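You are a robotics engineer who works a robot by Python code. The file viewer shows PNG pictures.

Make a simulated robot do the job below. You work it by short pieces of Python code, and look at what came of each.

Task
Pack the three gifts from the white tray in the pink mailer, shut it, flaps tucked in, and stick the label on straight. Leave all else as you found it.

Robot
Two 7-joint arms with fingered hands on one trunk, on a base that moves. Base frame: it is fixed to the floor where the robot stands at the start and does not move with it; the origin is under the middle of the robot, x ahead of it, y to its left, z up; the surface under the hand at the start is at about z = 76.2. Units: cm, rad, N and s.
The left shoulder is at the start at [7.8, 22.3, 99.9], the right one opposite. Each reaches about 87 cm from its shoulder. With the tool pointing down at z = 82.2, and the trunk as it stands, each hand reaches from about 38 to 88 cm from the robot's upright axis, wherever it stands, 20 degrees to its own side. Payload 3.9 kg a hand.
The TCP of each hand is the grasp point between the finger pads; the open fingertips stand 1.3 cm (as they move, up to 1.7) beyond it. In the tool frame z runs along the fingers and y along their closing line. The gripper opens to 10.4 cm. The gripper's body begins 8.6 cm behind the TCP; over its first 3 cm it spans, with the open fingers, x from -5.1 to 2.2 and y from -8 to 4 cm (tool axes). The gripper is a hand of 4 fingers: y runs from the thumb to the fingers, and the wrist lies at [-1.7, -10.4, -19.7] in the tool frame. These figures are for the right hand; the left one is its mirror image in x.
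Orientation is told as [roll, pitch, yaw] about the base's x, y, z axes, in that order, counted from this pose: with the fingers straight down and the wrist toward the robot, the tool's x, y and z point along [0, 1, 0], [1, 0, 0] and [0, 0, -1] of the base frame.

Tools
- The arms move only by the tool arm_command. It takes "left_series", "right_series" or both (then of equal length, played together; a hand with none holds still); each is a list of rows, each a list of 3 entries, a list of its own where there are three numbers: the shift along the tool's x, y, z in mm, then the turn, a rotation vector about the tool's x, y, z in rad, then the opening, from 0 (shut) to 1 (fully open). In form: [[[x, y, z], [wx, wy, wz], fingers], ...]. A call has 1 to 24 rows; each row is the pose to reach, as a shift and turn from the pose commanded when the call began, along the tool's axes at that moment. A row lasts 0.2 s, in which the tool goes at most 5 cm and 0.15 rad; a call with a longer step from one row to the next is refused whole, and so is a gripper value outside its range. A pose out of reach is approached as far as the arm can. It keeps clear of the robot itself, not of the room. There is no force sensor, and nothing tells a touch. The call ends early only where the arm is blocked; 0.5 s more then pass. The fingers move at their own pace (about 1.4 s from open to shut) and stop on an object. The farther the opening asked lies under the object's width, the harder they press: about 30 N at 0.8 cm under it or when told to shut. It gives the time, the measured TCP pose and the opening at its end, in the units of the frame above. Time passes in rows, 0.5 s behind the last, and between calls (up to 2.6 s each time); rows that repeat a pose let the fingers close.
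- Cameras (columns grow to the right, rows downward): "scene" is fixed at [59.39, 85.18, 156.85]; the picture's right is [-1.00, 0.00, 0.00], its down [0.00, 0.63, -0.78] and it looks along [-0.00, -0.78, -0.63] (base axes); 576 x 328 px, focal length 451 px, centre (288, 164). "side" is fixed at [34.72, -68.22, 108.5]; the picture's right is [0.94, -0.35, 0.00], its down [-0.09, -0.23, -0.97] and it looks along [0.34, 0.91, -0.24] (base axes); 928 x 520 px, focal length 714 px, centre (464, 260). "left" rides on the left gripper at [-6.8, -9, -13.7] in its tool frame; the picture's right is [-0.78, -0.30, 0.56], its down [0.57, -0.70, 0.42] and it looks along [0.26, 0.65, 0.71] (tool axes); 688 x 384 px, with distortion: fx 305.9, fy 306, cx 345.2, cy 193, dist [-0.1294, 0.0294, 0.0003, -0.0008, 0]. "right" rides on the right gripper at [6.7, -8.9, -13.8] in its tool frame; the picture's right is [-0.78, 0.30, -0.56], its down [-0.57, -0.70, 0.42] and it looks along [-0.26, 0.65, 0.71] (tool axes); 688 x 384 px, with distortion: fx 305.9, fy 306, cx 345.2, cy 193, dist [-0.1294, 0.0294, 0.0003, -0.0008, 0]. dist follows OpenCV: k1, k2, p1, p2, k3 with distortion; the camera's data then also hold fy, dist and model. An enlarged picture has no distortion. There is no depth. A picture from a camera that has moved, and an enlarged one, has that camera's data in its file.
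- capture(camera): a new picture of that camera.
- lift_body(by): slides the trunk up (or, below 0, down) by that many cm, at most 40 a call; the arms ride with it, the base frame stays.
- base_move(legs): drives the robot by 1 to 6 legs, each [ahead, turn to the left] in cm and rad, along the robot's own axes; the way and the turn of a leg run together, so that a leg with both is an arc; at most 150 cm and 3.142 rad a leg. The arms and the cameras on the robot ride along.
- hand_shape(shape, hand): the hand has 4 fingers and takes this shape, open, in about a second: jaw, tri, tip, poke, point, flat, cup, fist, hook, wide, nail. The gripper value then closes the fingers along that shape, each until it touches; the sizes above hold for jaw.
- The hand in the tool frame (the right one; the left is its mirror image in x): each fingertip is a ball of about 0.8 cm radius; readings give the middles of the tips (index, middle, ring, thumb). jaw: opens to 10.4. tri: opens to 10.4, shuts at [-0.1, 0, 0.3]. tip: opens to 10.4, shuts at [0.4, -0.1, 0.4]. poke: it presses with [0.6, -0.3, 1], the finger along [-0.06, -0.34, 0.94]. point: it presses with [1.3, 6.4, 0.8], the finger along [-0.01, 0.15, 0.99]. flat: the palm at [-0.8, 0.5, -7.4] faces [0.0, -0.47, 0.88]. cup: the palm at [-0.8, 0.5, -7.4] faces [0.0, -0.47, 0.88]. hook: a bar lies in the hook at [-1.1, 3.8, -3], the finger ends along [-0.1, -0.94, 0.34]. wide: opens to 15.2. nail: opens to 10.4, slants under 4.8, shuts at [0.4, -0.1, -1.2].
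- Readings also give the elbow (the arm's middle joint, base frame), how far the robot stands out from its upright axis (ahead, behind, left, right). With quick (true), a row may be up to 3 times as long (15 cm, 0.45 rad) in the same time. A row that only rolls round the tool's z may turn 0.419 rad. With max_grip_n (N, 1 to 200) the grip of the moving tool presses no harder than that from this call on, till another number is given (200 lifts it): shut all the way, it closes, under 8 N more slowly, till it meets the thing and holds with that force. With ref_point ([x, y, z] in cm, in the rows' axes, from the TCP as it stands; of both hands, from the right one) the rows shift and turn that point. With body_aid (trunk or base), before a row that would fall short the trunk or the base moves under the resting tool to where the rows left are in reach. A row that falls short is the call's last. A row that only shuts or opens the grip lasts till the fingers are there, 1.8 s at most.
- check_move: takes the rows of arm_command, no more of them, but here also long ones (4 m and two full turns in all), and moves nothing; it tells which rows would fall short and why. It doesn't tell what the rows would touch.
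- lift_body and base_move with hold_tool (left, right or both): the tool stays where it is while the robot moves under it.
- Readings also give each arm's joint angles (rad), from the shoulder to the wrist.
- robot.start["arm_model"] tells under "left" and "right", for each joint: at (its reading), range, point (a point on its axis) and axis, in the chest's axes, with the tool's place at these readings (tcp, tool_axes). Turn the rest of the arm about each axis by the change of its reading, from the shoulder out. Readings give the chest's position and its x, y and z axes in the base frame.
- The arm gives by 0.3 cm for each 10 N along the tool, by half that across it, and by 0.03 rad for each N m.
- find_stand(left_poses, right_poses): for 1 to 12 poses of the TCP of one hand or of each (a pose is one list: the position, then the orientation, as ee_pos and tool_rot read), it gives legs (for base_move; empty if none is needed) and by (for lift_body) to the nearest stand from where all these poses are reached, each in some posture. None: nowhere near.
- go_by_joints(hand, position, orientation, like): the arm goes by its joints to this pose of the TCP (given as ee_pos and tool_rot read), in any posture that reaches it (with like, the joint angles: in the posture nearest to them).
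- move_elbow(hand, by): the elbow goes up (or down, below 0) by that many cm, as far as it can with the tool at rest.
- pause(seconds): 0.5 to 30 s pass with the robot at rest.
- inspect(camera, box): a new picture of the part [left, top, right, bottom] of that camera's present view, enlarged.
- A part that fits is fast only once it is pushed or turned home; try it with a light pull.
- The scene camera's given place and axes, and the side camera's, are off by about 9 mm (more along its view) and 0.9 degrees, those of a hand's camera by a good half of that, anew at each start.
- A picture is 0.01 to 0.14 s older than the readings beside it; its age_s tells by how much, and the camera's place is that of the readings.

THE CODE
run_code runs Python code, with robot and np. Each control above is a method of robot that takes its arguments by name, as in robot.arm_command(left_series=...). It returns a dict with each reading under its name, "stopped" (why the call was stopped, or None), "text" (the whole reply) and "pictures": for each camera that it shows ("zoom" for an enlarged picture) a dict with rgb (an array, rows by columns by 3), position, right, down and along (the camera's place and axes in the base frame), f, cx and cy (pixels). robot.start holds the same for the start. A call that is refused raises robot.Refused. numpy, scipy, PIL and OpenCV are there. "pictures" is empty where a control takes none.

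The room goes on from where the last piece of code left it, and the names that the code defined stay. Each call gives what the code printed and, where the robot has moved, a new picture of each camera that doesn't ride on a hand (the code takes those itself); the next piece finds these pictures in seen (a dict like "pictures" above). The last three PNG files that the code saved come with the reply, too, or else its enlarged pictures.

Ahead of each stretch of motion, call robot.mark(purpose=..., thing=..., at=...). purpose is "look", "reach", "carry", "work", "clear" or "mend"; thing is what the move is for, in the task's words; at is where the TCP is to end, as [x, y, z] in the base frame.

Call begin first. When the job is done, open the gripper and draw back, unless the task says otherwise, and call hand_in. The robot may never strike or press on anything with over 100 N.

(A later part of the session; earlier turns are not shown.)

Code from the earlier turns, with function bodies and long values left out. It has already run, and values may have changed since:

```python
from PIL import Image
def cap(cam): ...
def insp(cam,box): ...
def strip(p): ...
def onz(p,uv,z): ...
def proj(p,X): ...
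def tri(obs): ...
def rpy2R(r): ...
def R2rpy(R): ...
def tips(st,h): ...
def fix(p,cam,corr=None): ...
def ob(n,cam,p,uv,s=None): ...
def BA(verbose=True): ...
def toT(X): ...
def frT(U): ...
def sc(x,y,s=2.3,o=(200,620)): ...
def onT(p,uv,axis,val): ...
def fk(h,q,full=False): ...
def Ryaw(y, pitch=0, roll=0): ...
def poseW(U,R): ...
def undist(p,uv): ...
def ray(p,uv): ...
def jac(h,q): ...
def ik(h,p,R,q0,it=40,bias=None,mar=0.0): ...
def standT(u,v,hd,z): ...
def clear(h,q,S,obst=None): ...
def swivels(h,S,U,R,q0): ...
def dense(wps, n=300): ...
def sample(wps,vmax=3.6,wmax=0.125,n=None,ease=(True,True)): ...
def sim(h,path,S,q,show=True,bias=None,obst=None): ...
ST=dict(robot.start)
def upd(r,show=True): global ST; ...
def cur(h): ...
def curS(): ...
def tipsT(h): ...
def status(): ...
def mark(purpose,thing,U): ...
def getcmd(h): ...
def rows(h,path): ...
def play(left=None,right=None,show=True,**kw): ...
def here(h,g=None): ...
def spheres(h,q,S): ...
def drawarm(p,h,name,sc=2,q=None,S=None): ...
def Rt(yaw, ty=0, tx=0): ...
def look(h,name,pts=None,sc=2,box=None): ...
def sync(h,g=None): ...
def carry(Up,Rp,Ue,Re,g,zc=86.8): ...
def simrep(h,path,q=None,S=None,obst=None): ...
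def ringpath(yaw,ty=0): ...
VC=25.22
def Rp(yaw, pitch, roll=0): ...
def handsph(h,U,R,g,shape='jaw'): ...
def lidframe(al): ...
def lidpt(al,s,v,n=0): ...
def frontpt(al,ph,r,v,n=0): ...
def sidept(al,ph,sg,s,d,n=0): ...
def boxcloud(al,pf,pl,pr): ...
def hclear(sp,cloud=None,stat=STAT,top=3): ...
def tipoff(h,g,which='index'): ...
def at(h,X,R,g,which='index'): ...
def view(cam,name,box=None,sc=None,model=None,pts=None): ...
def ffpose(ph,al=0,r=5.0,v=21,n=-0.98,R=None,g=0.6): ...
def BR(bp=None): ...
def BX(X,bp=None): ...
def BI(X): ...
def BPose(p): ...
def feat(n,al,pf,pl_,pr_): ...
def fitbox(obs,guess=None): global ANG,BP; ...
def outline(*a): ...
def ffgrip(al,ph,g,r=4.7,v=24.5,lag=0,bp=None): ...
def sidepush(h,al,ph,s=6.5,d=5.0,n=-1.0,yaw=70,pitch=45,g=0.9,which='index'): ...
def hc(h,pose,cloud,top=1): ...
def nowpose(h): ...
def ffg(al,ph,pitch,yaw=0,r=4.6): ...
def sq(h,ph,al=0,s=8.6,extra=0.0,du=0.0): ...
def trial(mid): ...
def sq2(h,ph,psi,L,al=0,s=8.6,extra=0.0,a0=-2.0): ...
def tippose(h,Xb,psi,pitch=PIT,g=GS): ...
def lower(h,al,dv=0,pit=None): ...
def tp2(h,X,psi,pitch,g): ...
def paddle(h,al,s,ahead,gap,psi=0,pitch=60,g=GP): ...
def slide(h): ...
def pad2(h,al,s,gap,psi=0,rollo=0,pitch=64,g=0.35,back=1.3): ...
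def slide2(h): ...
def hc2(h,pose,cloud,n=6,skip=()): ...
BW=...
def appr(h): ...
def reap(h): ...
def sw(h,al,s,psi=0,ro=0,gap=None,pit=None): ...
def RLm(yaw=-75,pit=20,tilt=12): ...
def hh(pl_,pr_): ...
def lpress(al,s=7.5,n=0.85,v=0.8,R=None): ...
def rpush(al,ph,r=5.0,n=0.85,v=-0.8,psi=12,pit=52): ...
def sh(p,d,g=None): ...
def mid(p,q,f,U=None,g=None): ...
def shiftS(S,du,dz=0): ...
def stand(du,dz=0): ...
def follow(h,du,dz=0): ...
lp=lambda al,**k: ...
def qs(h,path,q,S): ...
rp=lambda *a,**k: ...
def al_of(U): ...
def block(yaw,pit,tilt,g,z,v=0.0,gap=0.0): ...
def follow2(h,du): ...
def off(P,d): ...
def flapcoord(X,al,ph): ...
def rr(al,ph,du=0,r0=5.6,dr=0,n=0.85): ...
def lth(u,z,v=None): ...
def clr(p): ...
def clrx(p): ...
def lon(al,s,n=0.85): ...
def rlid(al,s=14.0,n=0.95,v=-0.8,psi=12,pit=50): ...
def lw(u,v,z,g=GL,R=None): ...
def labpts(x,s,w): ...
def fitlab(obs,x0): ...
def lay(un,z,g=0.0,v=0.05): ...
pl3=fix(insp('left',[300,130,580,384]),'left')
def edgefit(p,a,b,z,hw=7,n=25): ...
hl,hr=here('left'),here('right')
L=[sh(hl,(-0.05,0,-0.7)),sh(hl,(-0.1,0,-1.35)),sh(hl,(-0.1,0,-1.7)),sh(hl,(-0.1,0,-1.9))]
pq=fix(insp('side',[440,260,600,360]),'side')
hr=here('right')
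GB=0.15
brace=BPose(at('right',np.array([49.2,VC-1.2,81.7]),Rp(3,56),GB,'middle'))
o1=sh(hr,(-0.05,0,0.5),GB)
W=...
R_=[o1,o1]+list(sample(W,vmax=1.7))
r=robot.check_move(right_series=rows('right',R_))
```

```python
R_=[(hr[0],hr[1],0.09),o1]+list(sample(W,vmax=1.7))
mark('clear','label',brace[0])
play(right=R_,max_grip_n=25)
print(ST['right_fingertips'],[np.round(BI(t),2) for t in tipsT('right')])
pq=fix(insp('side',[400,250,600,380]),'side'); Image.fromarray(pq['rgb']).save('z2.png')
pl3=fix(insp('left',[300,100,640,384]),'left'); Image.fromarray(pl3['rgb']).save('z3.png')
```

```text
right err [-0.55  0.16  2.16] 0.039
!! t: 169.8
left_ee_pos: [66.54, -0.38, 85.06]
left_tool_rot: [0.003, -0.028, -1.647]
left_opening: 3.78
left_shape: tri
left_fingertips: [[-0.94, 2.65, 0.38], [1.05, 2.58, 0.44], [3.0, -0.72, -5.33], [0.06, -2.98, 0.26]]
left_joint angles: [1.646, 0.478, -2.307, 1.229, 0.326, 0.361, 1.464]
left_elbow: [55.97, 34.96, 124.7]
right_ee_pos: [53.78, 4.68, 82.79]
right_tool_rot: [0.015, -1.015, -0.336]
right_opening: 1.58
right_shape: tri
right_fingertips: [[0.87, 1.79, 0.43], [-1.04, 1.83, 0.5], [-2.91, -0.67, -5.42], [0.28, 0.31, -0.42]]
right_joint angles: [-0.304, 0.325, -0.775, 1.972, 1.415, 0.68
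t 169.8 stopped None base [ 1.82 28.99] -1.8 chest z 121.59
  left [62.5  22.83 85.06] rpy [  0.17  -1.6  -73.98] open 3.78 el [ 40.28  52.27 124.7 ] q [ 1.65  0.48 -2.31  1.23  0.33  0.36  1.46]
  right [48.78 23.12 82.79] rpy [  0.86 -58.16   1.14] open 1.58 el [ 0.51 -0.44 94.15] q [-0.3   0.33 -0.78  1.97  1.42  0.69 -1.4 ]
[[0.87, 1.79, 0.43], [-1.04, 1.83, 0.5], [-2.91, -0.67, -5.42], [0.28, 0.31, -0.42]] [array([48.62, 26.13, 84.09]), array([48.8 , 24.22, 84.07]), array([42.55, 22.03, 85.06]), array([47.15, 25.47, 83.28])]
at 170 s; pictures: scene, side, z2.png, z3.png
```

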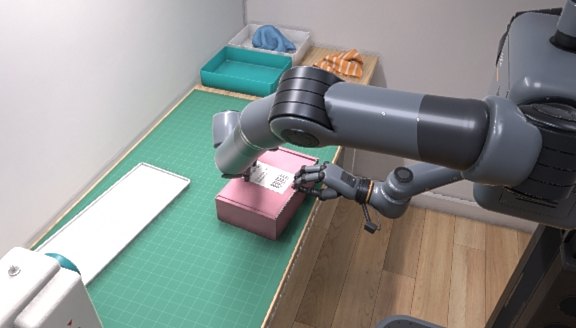

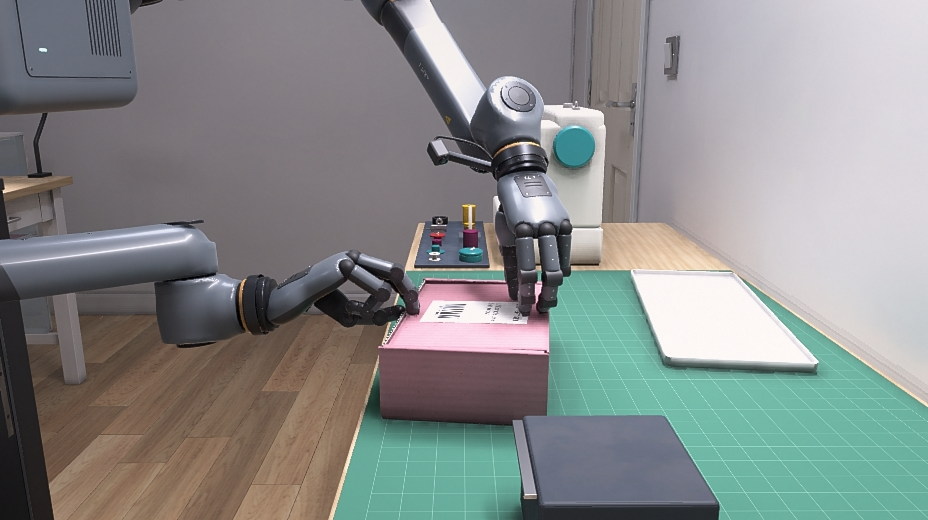

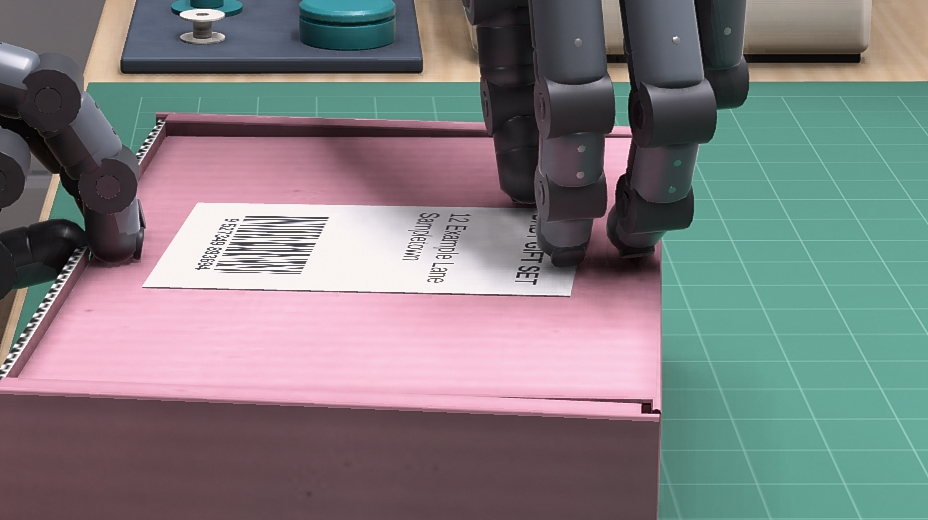

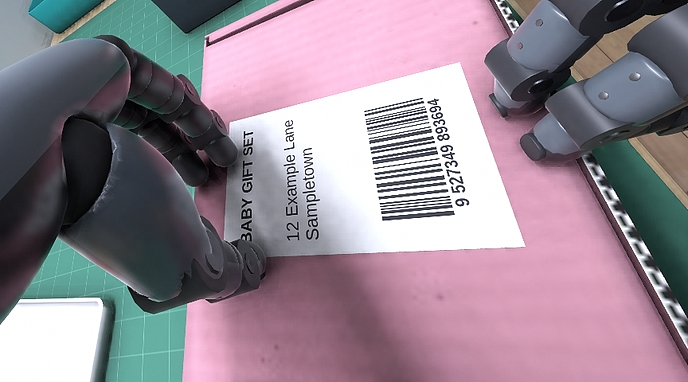

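```python
hr=here('right'); Uc=cur('right')[0]
d=Uc-hr[0]
R_=[(hr[0]+np.array([d[0]*0.6,0,1.6]),hr[1],GB),(hr[0]+np.array([d[0],0,3.2]),hr[1],GB),(hr[0]+np.array([d[0]-0.4,0,4.8]),hr[1],GB),(hr[0]+np.array([d[0]-1.5,0,6.0]),hr[1],GB)]
mark('mend','pink mailer',R_[-1][0])
play(right=R_)
print(ST['right_fingertips'],'left err',cur('left')[0]-here('left')[0])
pq=fix(insp('side',[360,250,600,430]),'side'); Image.fromarray(pq['rgb']).save('z1.png')
pc=fix(insp('scene',[205,135,335,245]),'scene'); Image.fromarray(pc['rgb']).save('z2.png')
pl3=fix(insp('left',[300,60,688,384]),'left'); Image.fromarray(pl3['rgb']).save('z3.png')
```

```text
right err [ 0.05  0.03 -0.05] 0.005
t 171.9 stopped None base [ 1.84 28.99] -1.8 chest z 121.62
  left [62.87 22.82 85.15] rpy [ -0.29  -1.26 -73.98] open 3.55 el [ 40.42  52.07 125.27] q [ 1.66  0.48 -2.31  1.24  0.33  0.36  1.48]
  right [47.33 23.   86.58] rpy [ -0.23 -56.21   2.11] open 1.76 el [-2.09 -0.4  95.21] q [-0.41  0.34 -0.73  2.17  1.58  0.61 -1.63]
[[0.87, 1.64, 0.45], [-1.09, 1.61, 0.36], [-2.91, -0.67, -5.42], [0.0, -1.64, 0.34]] left err [-0.01 -0.08  0.48]
at 172 s; pictures: scene, side, z1.png, z2.png, z3.png
```

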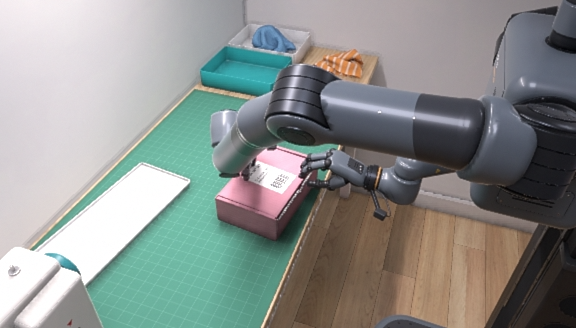

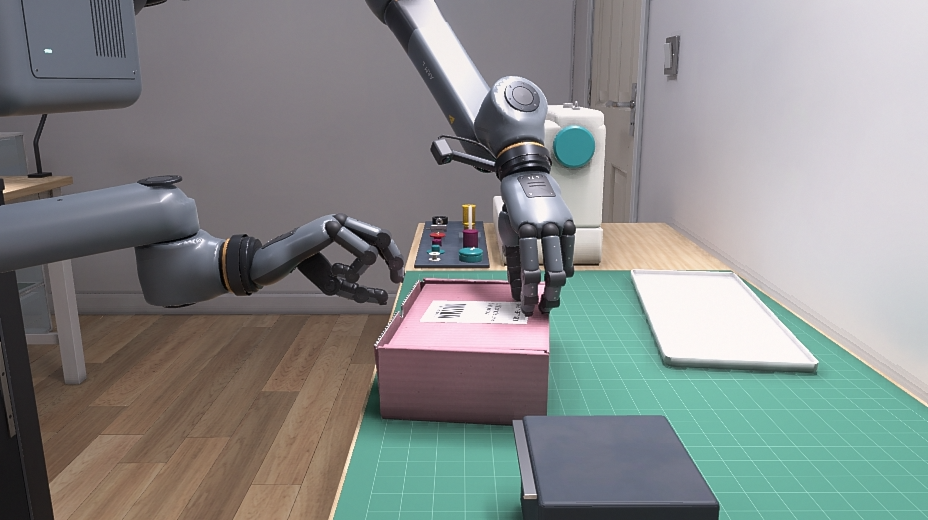

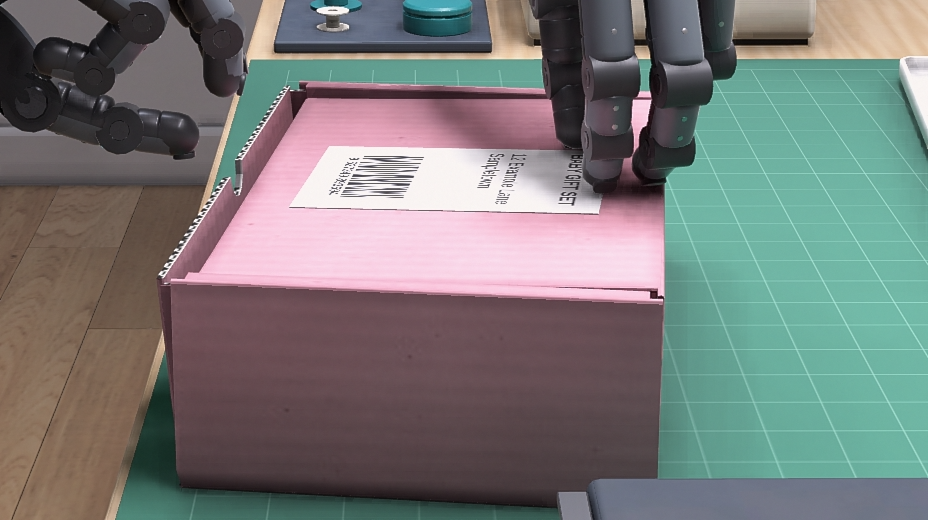

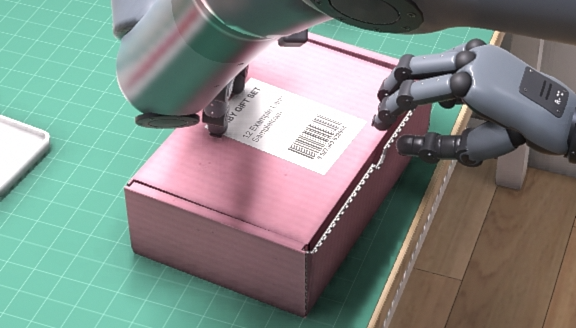

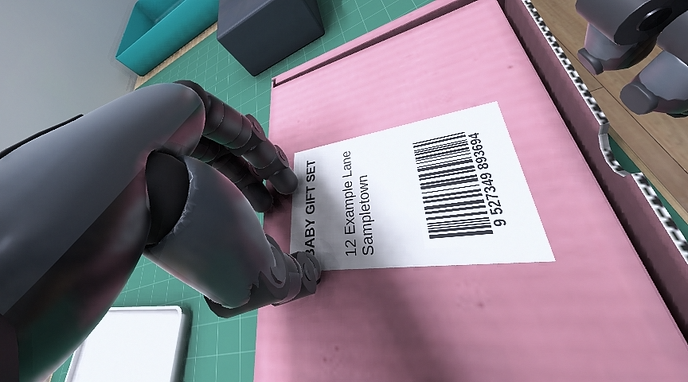

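```python
fitbox([(pq,1,dict(BRt=(663,299),FRb=(180,487))),(pc,1,dict(BLt=(125,187),BLb=(135,249),FLb=(307,318)))],guess=None)
p1=fix(insp('side',[360,265,450,430]),'side'); Image.fromarray(p1['rgb']).save('z1.png')
p2=fix(insp('scene',[255,150,325,245]),'scene'); Image.fromarray(p2['rgb']).save('z2.png')
pR=view('right','z3.png',None,1.8,model=[93,90,88,88])
print('front wall top, right end',BI(onT(pq,(157,277),1,BX([49.7,12.87,0])[1])))
print('lid front z',BI(onT(pq,(306,98),1,BX([50.6,36.5,0])[1])))
print([np.round(BI(t),2) for t in tipsT('left')],[np.round(BI(t),2) for t in tipsT('right')])
Lc=[BI(onT(pq,uv,2,z)) for uv,z in (((290,207),83.1),((328,146),83.1),((599,213),83.65))]; print(np.round(Lc,2))
Lc=[BI(onT(pl3,uv,2,z)) for uv,z in (((497,101),83.1),((555,261),83.1),((294,153),83.65))]; print(np.round(Lc,2))
```

```text
BP [-1.23 -2.76 -6.84] ANG [ 68.95 108.    88.    88.  ] res [-0.06  0.05  0.04  0.02  0.06 -0.06 -0.06  0.14 -0.03 -0.07]
front wall top, right end [49.8  12.88 83.91]
lid front z [50.75 36.52 83.4 ]
[array([64.18, 23.46, 84.83]), array([65.98, 24.3 , 84.76]), array([66.47, 28.22, 90.45]), array([63.  , 28.65, 84.81])] [array([49.7 , 25.66, 87.69]), array([49.91, 23.71, 87.72]), array([44.19, 20.99, 89.04]), array([47.94, 24.5 , 85.03])]
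[[52.48 22.7  83.1 ]
 [52.68 30.5  83.1 ]
 [64.05 21.59 83.65]]
[[52.97 21.11 83.1 ]
 [53.29 28.95 83.1 ]
 [64.66 20.8  83.65]]
at 172 s; pictures: z1.png, z2.png, z3.png
```

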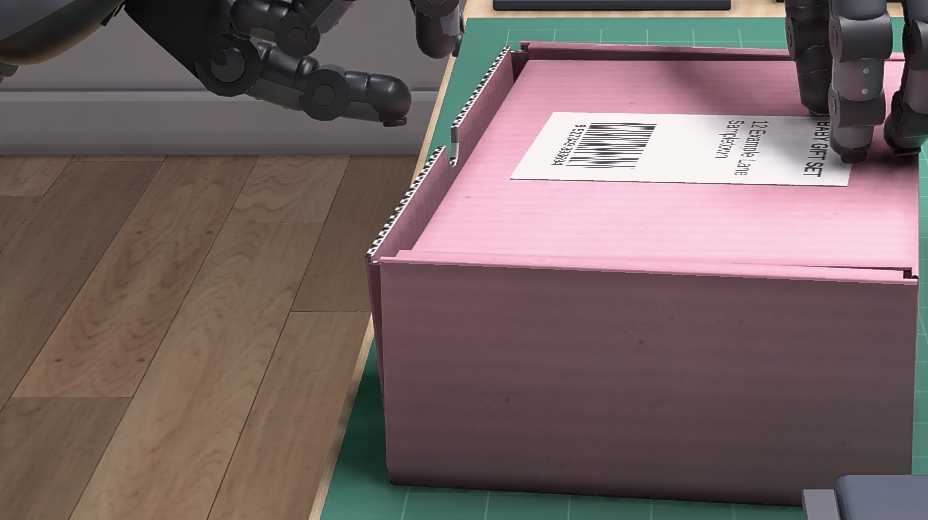

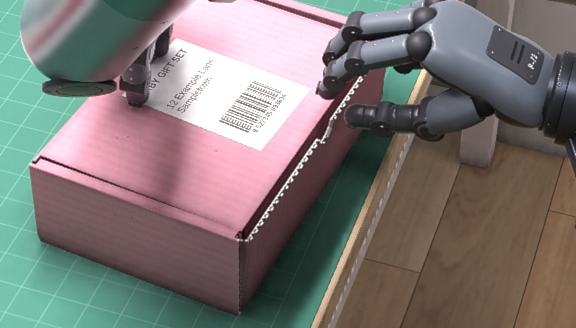

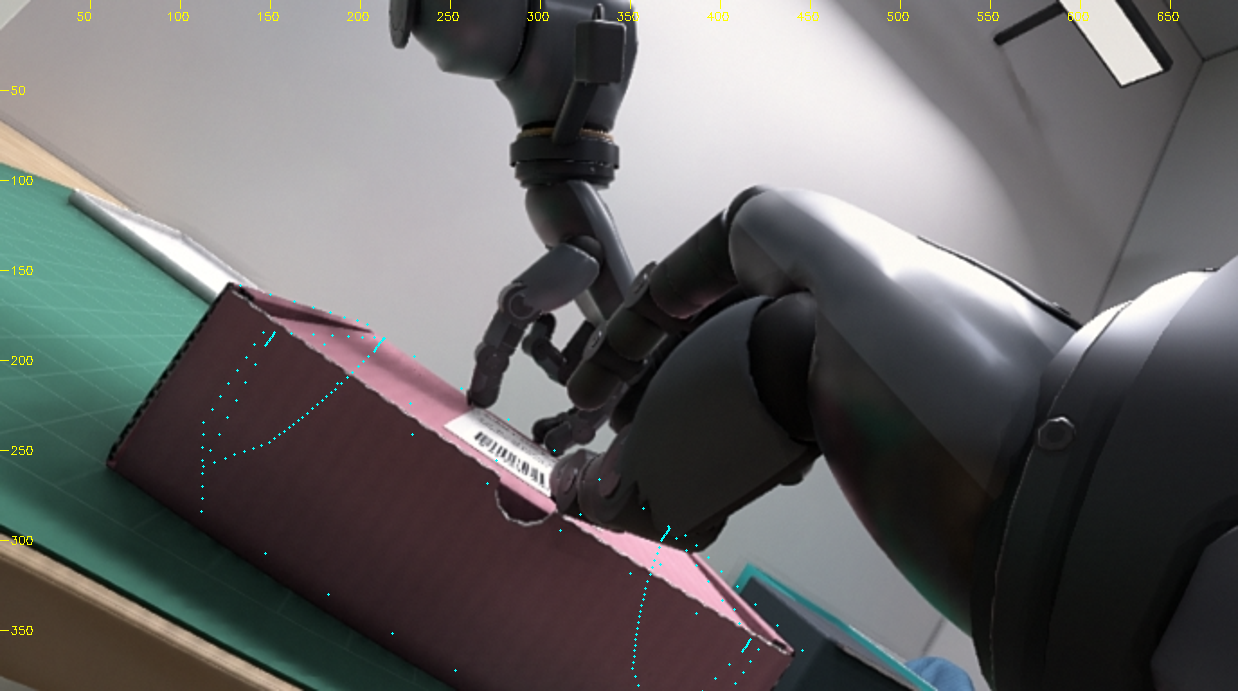

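```python
hr=here('right')
def rwall(u,z=82.2,v=-3.2): return BPose(at('right',np.array([u,VC+v,z]),Rp(8,60),GB,'middle'))
W=[hr,mid(hr,rwall(47.4),0.4,U=BI(hr[0])+[-2.2,-0.8,-1.6]),rwall(47.5,82.6),rwall(48.5)]
R_=list(sample(W,vmax=1.7))+[rwall(49.0),rwall(49.35),rwall(49.6)]
BW0=dict(BW); BW['front']=((49.8,12.87,76.2),(50.55,37.57,83.95))
print([hc2('right',p,boxcloud(91.6,90,88,88),1)[0] for p in R_]); BW.update(BW0)
print(hc2('right',R_[-1],boxcloud(91.6,90,88,88),9))
r=robot.check_move(right_series=rows('right',R_)); print(r['text'][:100])
```

```text
[(1.7, 'thumb_tip', 'front'), (2.5, 'thumb_tip', 'front'), (2.2, 'middle_tip', 'front'), (1.5, 'middle_tip', 'front'), (1.5, 'middle_tip', 'front'), (0.8, 'middle_tip', 'front'), (0.5, 'middle_tip', 'front'), (-0.0, 'middle_tip', 'front'), (-0.4, 'middle_tip', 'front'), (-0.6, 'middle_tip', 'front')]
[(-0.1, 'middle_tip', 'front'), (-0.0, 'middle', 'front'), (0.2, 'index_tip', 'front'), (0.3, 'index', 'front'), (0.3, 'middle_tip', 'ff'), (0.4, 'middle', 'ff'), (0.6, 'index_tip', 'ff'), (0.7, 'index', 'ff'), (0.7, 'middle', 'lid')]
every row is in reach
right fingertips at the last pose, as now bent (base frame): [[52.8, 4.1, 82.2
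at 172 s; pictures: scene, side
```

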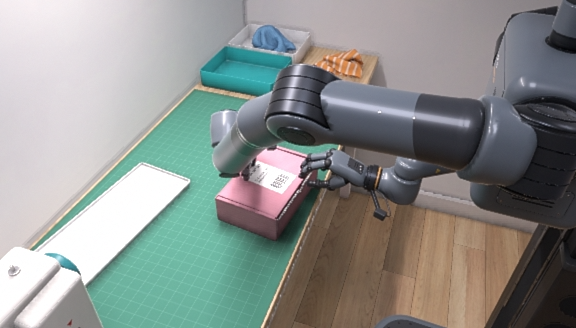

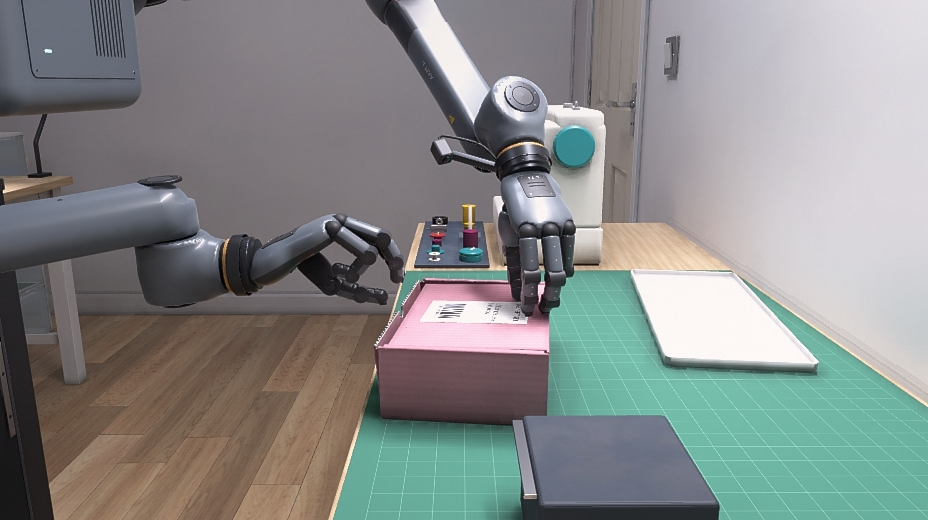

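```python
mark('mend','front wall of the pink mailer',R_[-1][0])
play(right=R_)
print(ST['right_fingertips'],'left err',cur('left')[0]-here('left')[0])
p1=fix(insp('side',[360,265,450,430]),'side'); Image.fromarray(p1['rgb']).save('z1.png')
pc=fix(insp('scene',[205,135,335,245]),'scene'); Image.fromarray(pc['rgb']).save('z2.png')
pl3=fix(insp('left',[300,60,688,384]),'left'); Image.fromarray(pl3['rgb']).save('z3.png')
```

```text
right err [-0.05 -0.02 -0.06] 0.006
t 174.4 stopped None base [ 1.84 28.99] -1.8 chest z 121.62
  left [62.91 22.88 85.15] rpy [  0.    -1.43 -73.98] open 3.48 el [ 40.66  52.32 125.3 ] q [ 1.66  0.48 -2.31  1.23  0.33  0.36  1.47]
  right [46.83 21.37 80.99] rpy [  0.   -60.28   0.91] open 1.71 el [-0.05 -1.73 95.03] q [-0.33  0.38 -0.83  1.94  1.28  0.79 -1.25]
[[0.87, 1.64, 0.45], [-1.14, 1.38, 0.32], [-2.91, -0.67, -5.42], [0.0, -1.64, 0.34]] left err [ 0.03 -0.02  0.48]
at 174 s; pictures: scene, side, z1.png, z2.png, z3.png
```

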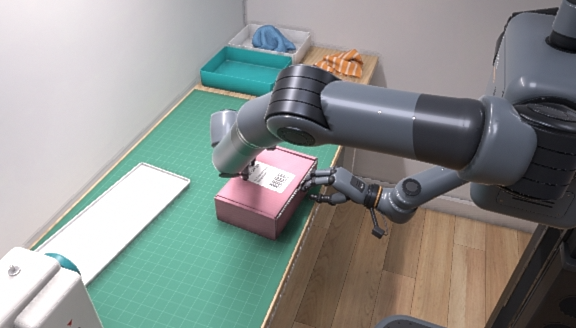

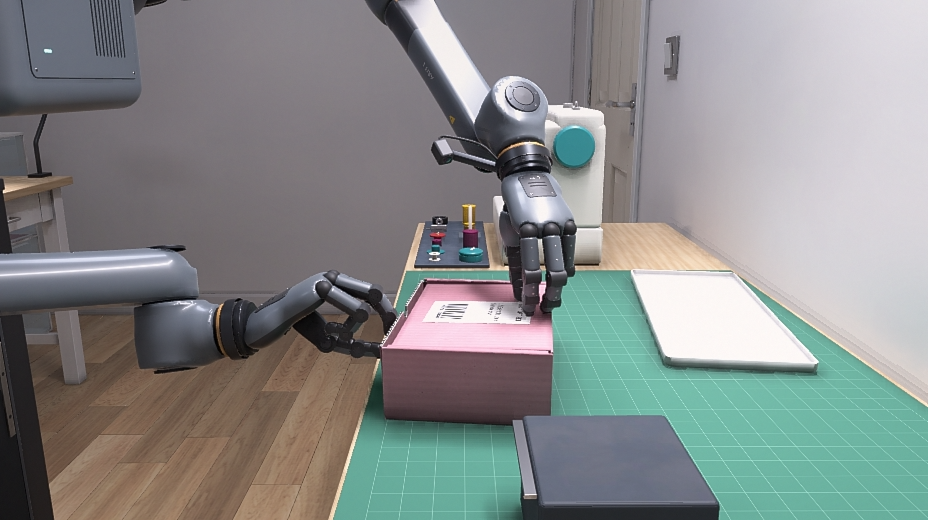

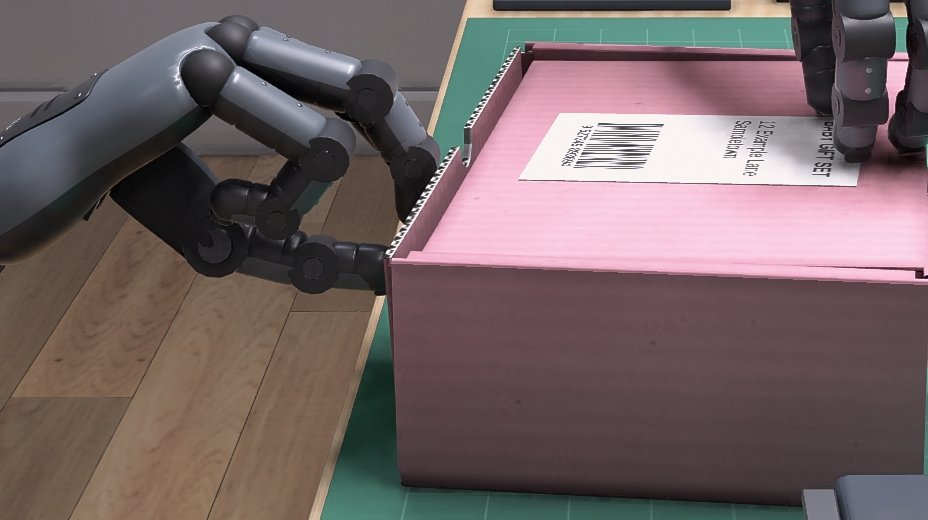

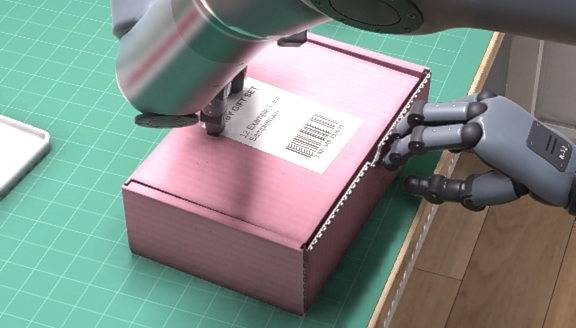

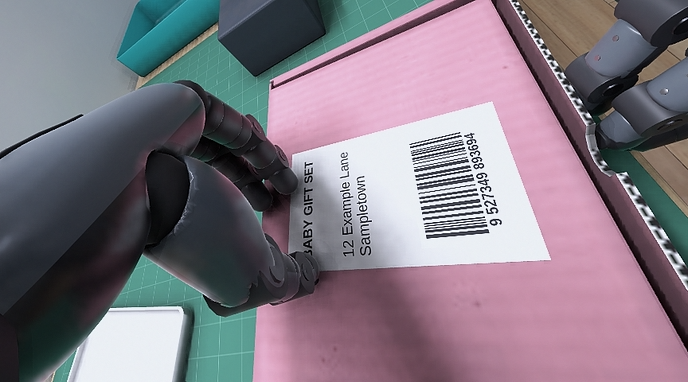

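```python
fitbox([(p1,1,dict(FRb=(402,485))),(pc,1,dict(BLt=(123,187),BLb=(132,249),FLb=(305,318)))],guess=None)
hl=here('left'); Tl=[BI(t) for t in tipsT('left')]; print(np.round(Tl,2))
e0=cur('left')[0][2]-hl[0][2]; zc=Tl[3][2]-e0      # commanded height of the thumb tip now
def stroke(u,v=27.75,press=0.3):
    z=84.8-(63.0-u)*0.0265-press
    return sh(hl,(u-Tl[3][0],v-Tl[3][1],z-zc))
L=[stroke(Tl[3][0]-0.2,Tl[3][1]-0.1,-0.35),stroke(61.6,28.1,-0.55),stroke(60.8,27.8,-0.3),stroke(60.6,press=0.3)]
L+=[stroke(u) for u in (59.9,58.8,57.6,56.4,55.2,54.1,53.3)]
r=robot.check_move(left_series=rows('left',L)); print(r['text'][:60])
print(min(hh(p,here('right')) for p in L))
if r['text'].startswith('every'):
    mark('work','label',L[-1][0])
    play(left=L)
    print(ST['left_fingertips'],ST['right_fingertips'],[np.round(BI(t),2) for t in tipsT('left')],'right err',cur('right')[0]-here('right')[0])
    p1=fix(insp('side',[360,265,580,400]),'side'); Image.fromarray(p1['rgb']).save('z1.png')
    pc=fix(insp('scene',[205,135,335,245]),'scene'); Image.fromarray(pc['rgb']).save('z2.png')
```

```text
BP [-0.99 -2.73 -6.59] ANG [ 68.95 108.    88.    88.  ] res [-0.04 -0.02  0.01 -0.05 -0.01  0.14 -0.04 -0.11]
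[[63.98 23.43 84.84]
 [65.79 24.26 84.77]
 [66.26 28.19 90.46]
 [62.89 28.64 84.81]]
every row is in reach
left fingertips at the last pose, as n
(3.7, 'index_tip', 'middle')
left err [0.09 0.03 0.12] 0.001
t 176.9 stopped None base [ 1.84 28.99] -1.8 chest z 121.67
  left [53.34 23.14 84.71] rpy [  0.06  -1.49 -73.92] open 3.54 el [ 39.42  57.6  126.68] q [ 1.66  0.68 -2.22  1.68  0.22  0.05  1.44]
  right [47.07 21.45 81.  ] rpy [  0.06 -60.1    1.02] open 1.74 el [-0.05 -1.73 95.03] q [-0.33  0.38 -0.82  1.94  1.28  0.79 -1.25]
[[-0.94, 2.65, 0.38], [1.05, 2.58, 0.44], [3.0, -0.72, -5.33], [-0.06, -2.72, 0.39]] [[0.87, 1.64, 0.45], [-1.04, 1.64, 0.44], [-2.91, -0.67, -5.42], [0.0, -1.64, 0.34]] [array([54.44, 22.59, 84.4 ]), array([56.25, 23.43, 84.34]), array([56.72, 27.36, 90.02]), array([53.19, 27.89, 84.25])] right err [ 0.19  0.06 -0.05]
at 177 s; pictures: scene, side, z1.png, z2.png
```

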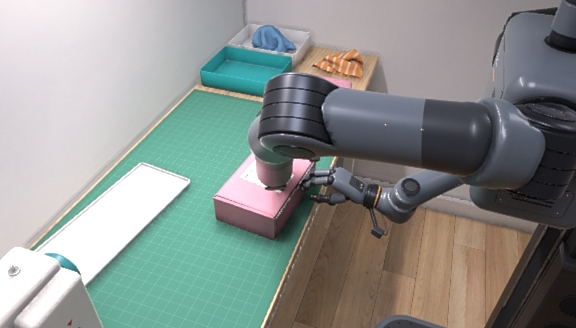

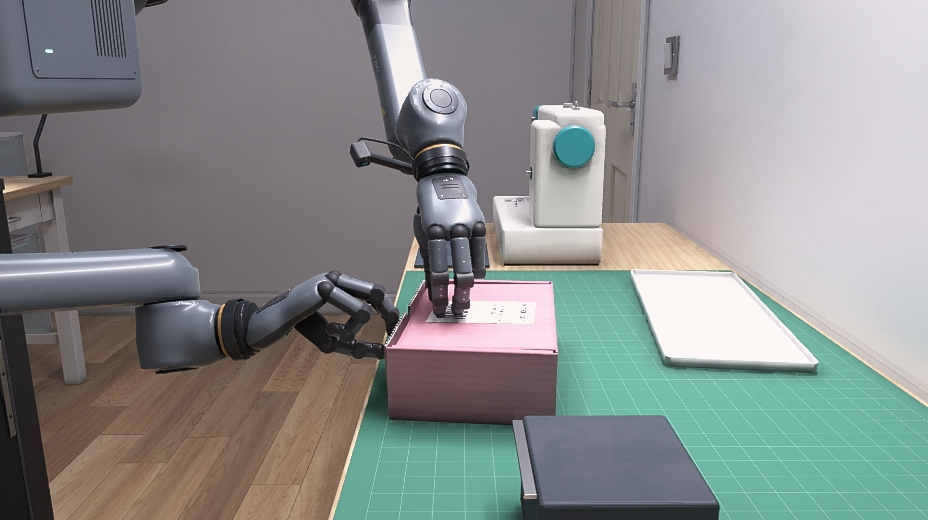

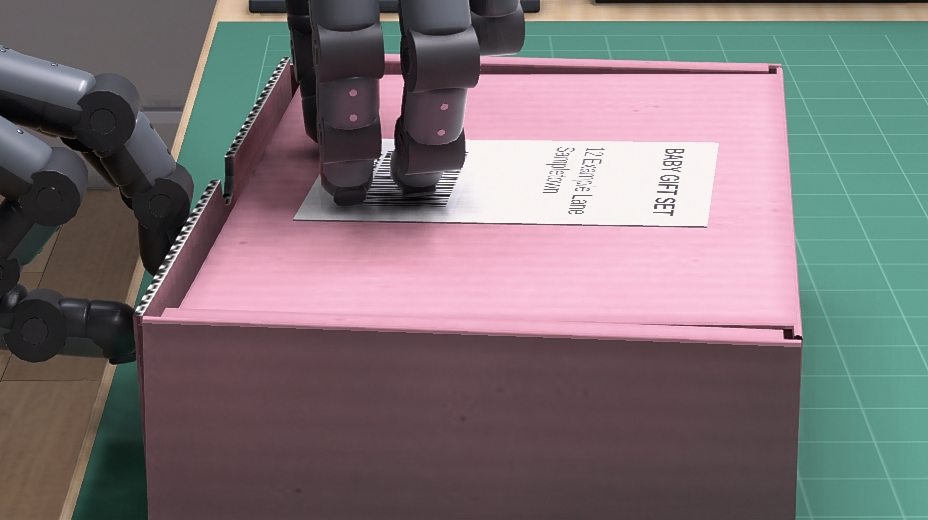

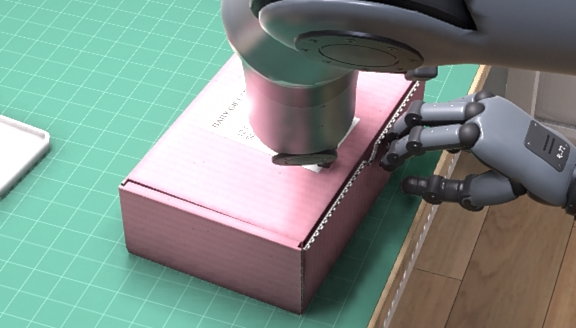

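```python
print('lid front z before',BI(onT(p1,(297,92),1,BX([50.9,36.5,0])[1])))
hl,hr=here('left'),here('right')
L=[sh(hl,(0.2,0,-0.2)),sh(hl,(0.2,0,-0.42)),sh(hl,(0.2,0,-0.42)),sh(hl,(0.2,0,-0.42))]
R_=[hr,hr,sh(hr,(0.2,0,0)),sh(hr,(0.4,0,0))]
mark('work','label',L[-1][0])
play(left=L,right=R_)
print(ST['left_fingertips'],ST['right_fingertips'],[np.round(BI(t),2) for t in tipsT('left')])
p1=fix(insp('side',[360,265,580,400]),'side'); Image.fromarray(p1['rgb']).save('z1.png')
```

```text
lid front z before [50.73 36.48 82.75]
left err [-0.06 -0.04  0.49] 0.003
right err [ 0.09  0.05 -0.12] 0.007
t 178.2 stopped None base [ 1.84 28.99] -1.8 chest z 121.66
  left [53.39 23.06 84.66] rpy [  0.    -1.38 -74.03] open 3.72 el [ 39.64  57.33 126.72] q [ 1.66  0.67 -2.22  1.67  0.23  0.06  1.44]
  right [47.36 21.39 80.93] rpy [ -0.06 -60.28   0.91] open 1.74 el [ 0.31 -1.75 95.14] q [-0.32  0.38 -0.82  1.93  1.28  0.79 -1.25]
[[-0.94, 2.65, 0.38], [1.05, 2.58, 0.44], [3.0, -0.72, -5.33], [-0.06, -2.72, 0.39]] [[0.87, 1.64, 0.45], [-1.12, 1.48, 0.28], [-2.91, -0.67, -5.42], [0.0, -1.64, 0.34]] [array([54.5 , 22.52, 84.34]), array([56.31, 23.34, 84.28]), array([56.79, 27.26, 89.97]), array([53.25, 27.81, 84.2 ])]
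at 178 s; pictures: scene, side, z1.png
```

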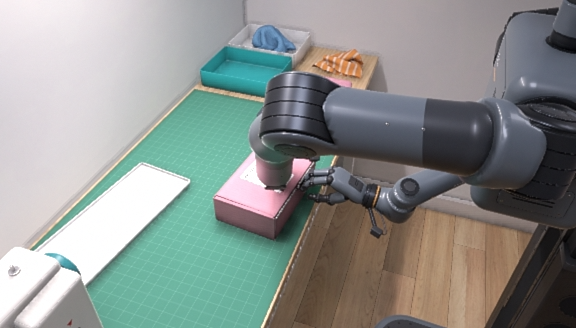

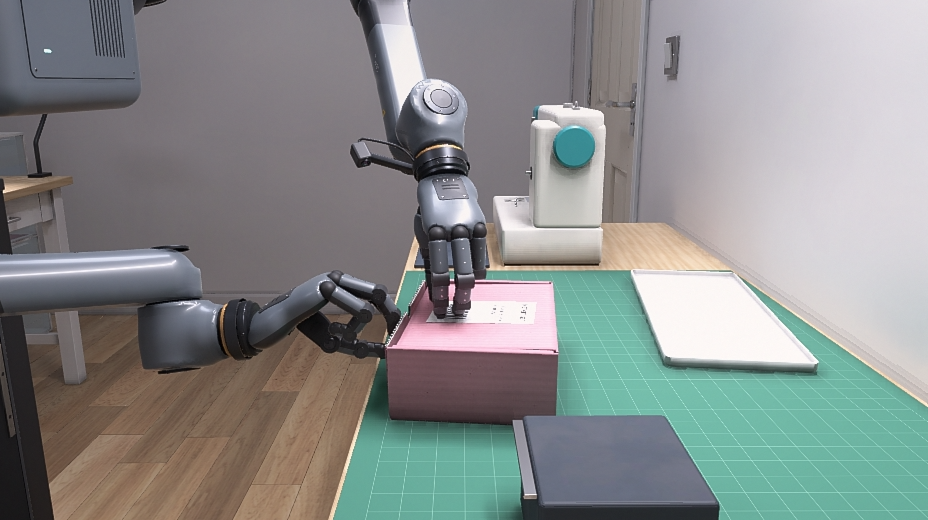

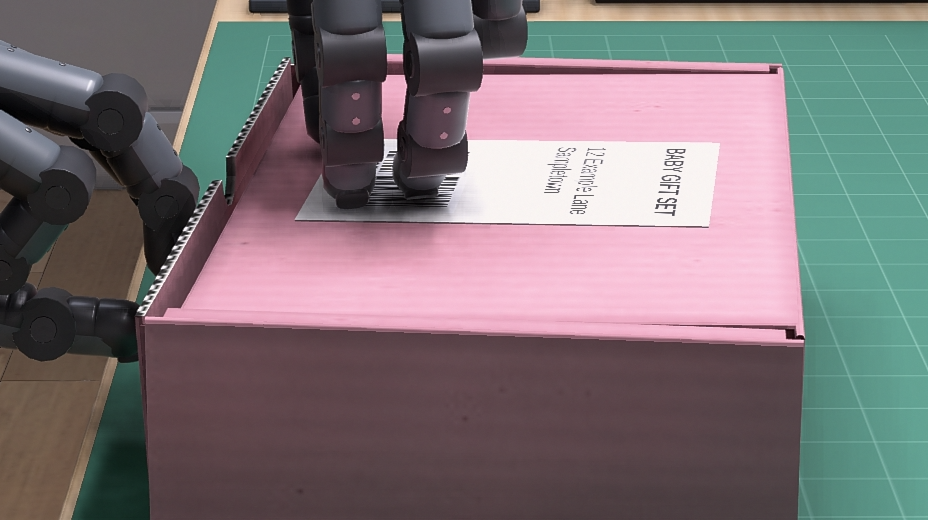

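```python
hl,hr=here('left'),here('right')
L=[sh(hl,(0.3,0,0.9)),sh(hl,(2.3,-0.1,1.4)),sh(hl,(4.1,-0.2,1.0)),sh(hl,(4.3,-0.2,0.22))]+[sh(hl,(4.3,-0.2,0.2))]*2
R_=[hr]*4+[sh(hr,(0.45,0,0)),sh(hr,(0.85,0,0))]
mark('work','label',L[-1][0])
play(left=L,right=R_)
print(ST['left_fingertips'],ST['right_fingertips'],[np.round(BI(t),2) for t in tipsT('left')])
p1=fix(insp('side',[360,265,580,400]),'side'); Image.fromarray(p1['rgb']).save('z1.png')
p2=fix(insp('side',[365,320,425,425]),'side'); Image.fromarray(p2['rgb']).save('z2.png')
```

```text
left err [-0.11 -0.21  0.48] 0.003
right err [-0.08  0.08 -0.02] 0.007
t 179.9 stopped None base [ 1.84 28.99] -1.8 chest z 121.82
  left [57.59 22.19 84.85] rpy [  0.    -1.38 -74.03] open 3.72 el [ 39.89  54.56 126.27] q [ 1.67  0.57 -2.25  1.49  0.29  0.18  1.45]
  right [48.04 21.32 81.03] rpy [  0.06 -60.28   0.85] open 1.74 el [ 1.05 -1.98 94.75] q [-0.29  0.38 -0.82  1.92  1.31  0.79 -1.26]
[[-0.94, 2.65, 0.38], [1.05, 2.58, 0.44], [3.0, -0.72, -5.33], [0.02, -2.55, 0.3]] [[0.87, 1.64, 0.45], [-1.12, 1.48, 0.28], [-2.91, -0.67, -5.42], [0.0, -1.64, 0.34]] [array([58.76, 22.14, 84.53]), array([60.58, 22.97, 84.47]), array([61.06, 26.89, 90.16]), array([57.66, 27.31, 84.49])]
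at 180 s; pictures: scene, side, z1.png, z2.png
```

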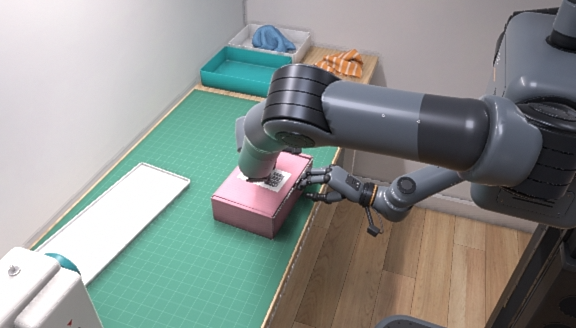

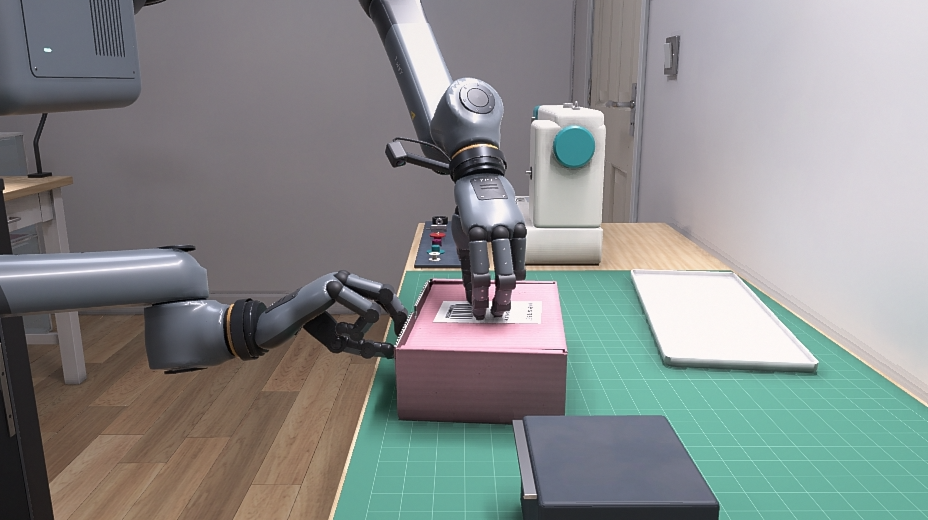

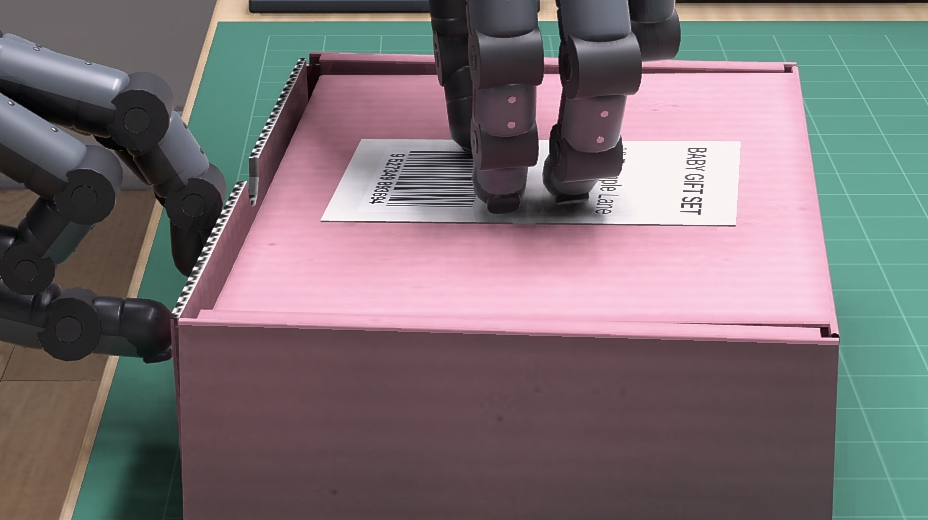

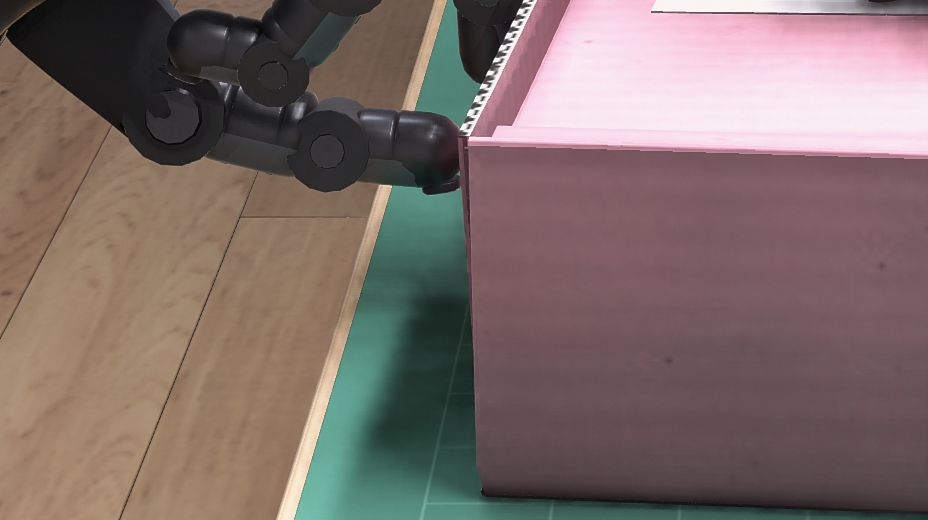

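```python
hl,hr=here('left'),here('right')
L=list(sample([hl,sh(hl,(0,0.2,2.5)),sh(hl,(0,3,7.5))],n=5))
R_=list(sample([hr,sh(hr,(-2.2,-0.2,0.2)),sh(hr,(-4.5,-2.5,3.0))],n=5))
r=robot.check_move(left_series=rows('left',L),right_series=rows('right',R_)); print(r['text'][:60])
if r['text'].startswith('every'):
    mark('clear','pink mailer',L[-1][0])
    play(left=L,right=R_)
    p1=fix(insp('side',[380,265,580,400]),'side'); Image.fromarray(p1['rgb']).save('z1.png')
    p2=fix(insp('side',[425,290,550,335]),'side'); Image.fromarray(p2['rgb']).save('z2.png')
    pl3=fix(insp('left',[280,0,688,384]),'left'); Image.fromarray(pl3['rgb']).save('z3.png')
```

```text
every row is in reach
left fingertips at the last pose, as n
left err [-0.15  0.05  0.06] 0.003
right err [ 0.04  0.08 -0.06] 0.005
t 181.9 stopped None base [ 1.84 28.99] -1.8 chest z 121.78
  left [57.9  25.43 91.93] rpy [ -0.17  -1.55 -73.92] open 3.78 el [ 38.53  56.96 132.67] q [ 1.86  0.72 -2.33  1.64  0.28  0.26  1.5 ]
  right [43.4  19.36 83.99] rpy [ -0.06 -59.93   0.91] open 1.69 el [-3.7  -4.12 97.36] q [-0.45  0.49 -0.81  2.12  1.28  0.78 -1.28]
at 182 s; pictures: scene, side, z1.png, z2.png, z3.png
```

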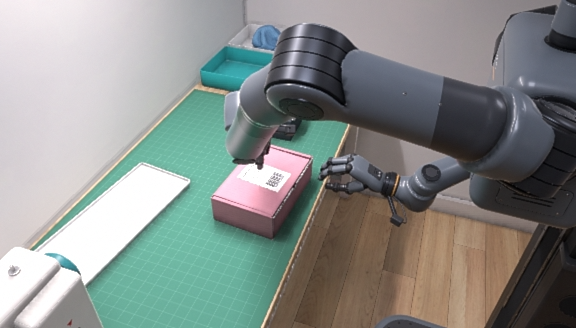

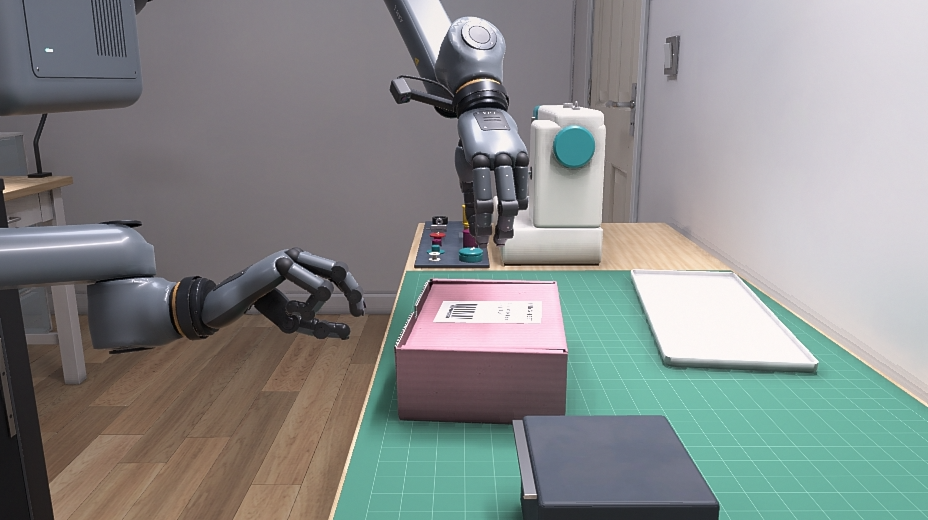

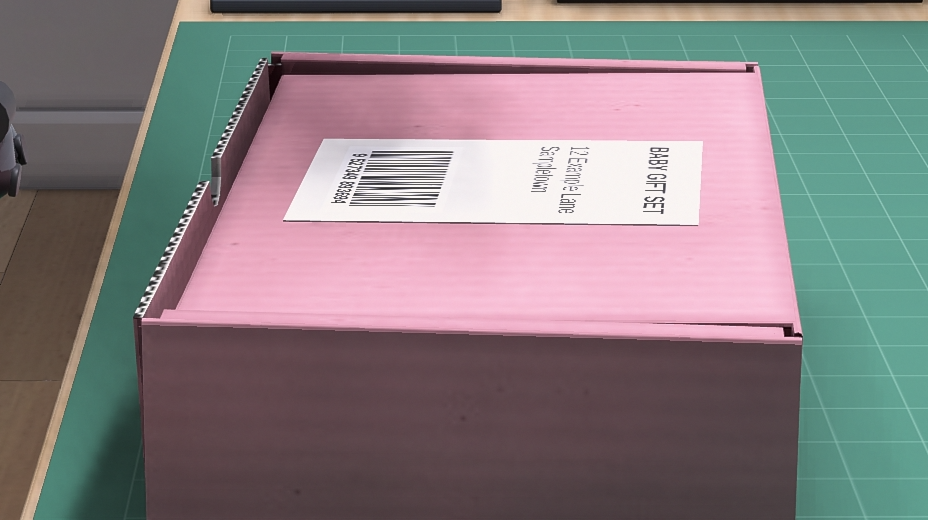

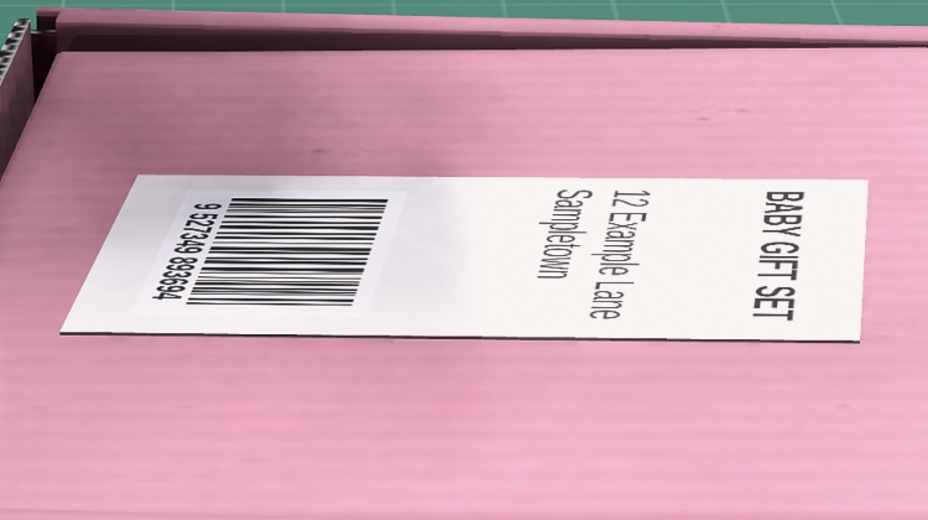

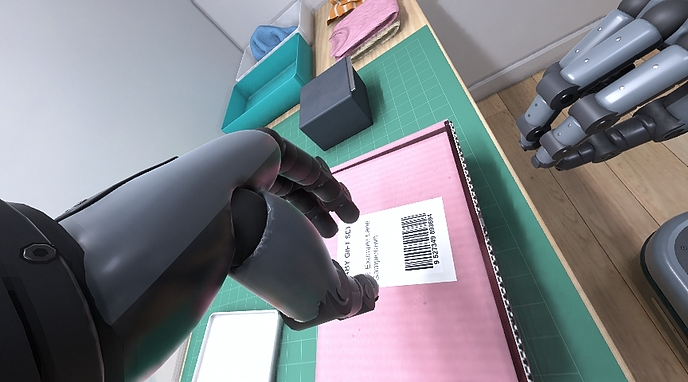

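```python
fitbox([(p1,1,dict(BRt=(802,337),BLt=(759,64),FRt=(143,319),FLt=(273,52)))],guess=None)
zf=BI(onT(p1,(282,75),1,BX([50.7,36.35,0])[1])); zb=BI(onT(p1,(752,73),1,BX([66.1,36.35,0])[1])); print('lid front',zf.round(2),'lid back',zb.round(2))
def lidz(u): return zf[2]+(zb[2]-zf[2])*(u-zf[0])/(zb[0]-zf[0])+0.04
C=np.array([BI(onT(p2,uv,2,lidz(u))) for uv,u in (((60,333),52.7),((138,175),52.7),((868,181),64.1),((860,341),64.1))]); print(C.round(2))
for a,b in ((0,1),(3,2)): d=C[b]-C[a]; print('short edge',np.degrees(np.arctan2(-d[0],d[1])).round(2),np.linalg.norm(d).round(2))
for a,b in ((0,3),(1,2)): d=C[b]-C[a]; print('long edge',np.degrees(np.arctan2(d[1],d[0])).round(2),np.linalg.norm(d).round(2))
pc=fix(insp('scene',[205,140,325,245]),'scene'); Image.fromarray(pc['rgb']).save('z2.png')
pr_=fix(insp('right',[60,90,460,384]),'right'); Image.fromarray(pr_['rgb']).save('z3.png')
```

```text
BP [ 0.18 -2.66 -5.07] ANG [ 68.95 108.    88.    88.  ] res [-0.04  0.01 -0.04 -0.04  0.03  0.01  0.04  0.06]
lid front [50.68 36.35 83.39] lid back [66.03 36.34 83.76]
[[52.63 21.42 83.48]
 [52.88 29.1  83.48]
 [64.28 28.7  83.75]
 [64.01 21.09 83.75]]
short edge -1.91 7.68
short edge -2.02 7.62
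long edge -1.68 11.39
long edge -2.01 11.41
at 182 s; pictures: z2.png, z3.png
```

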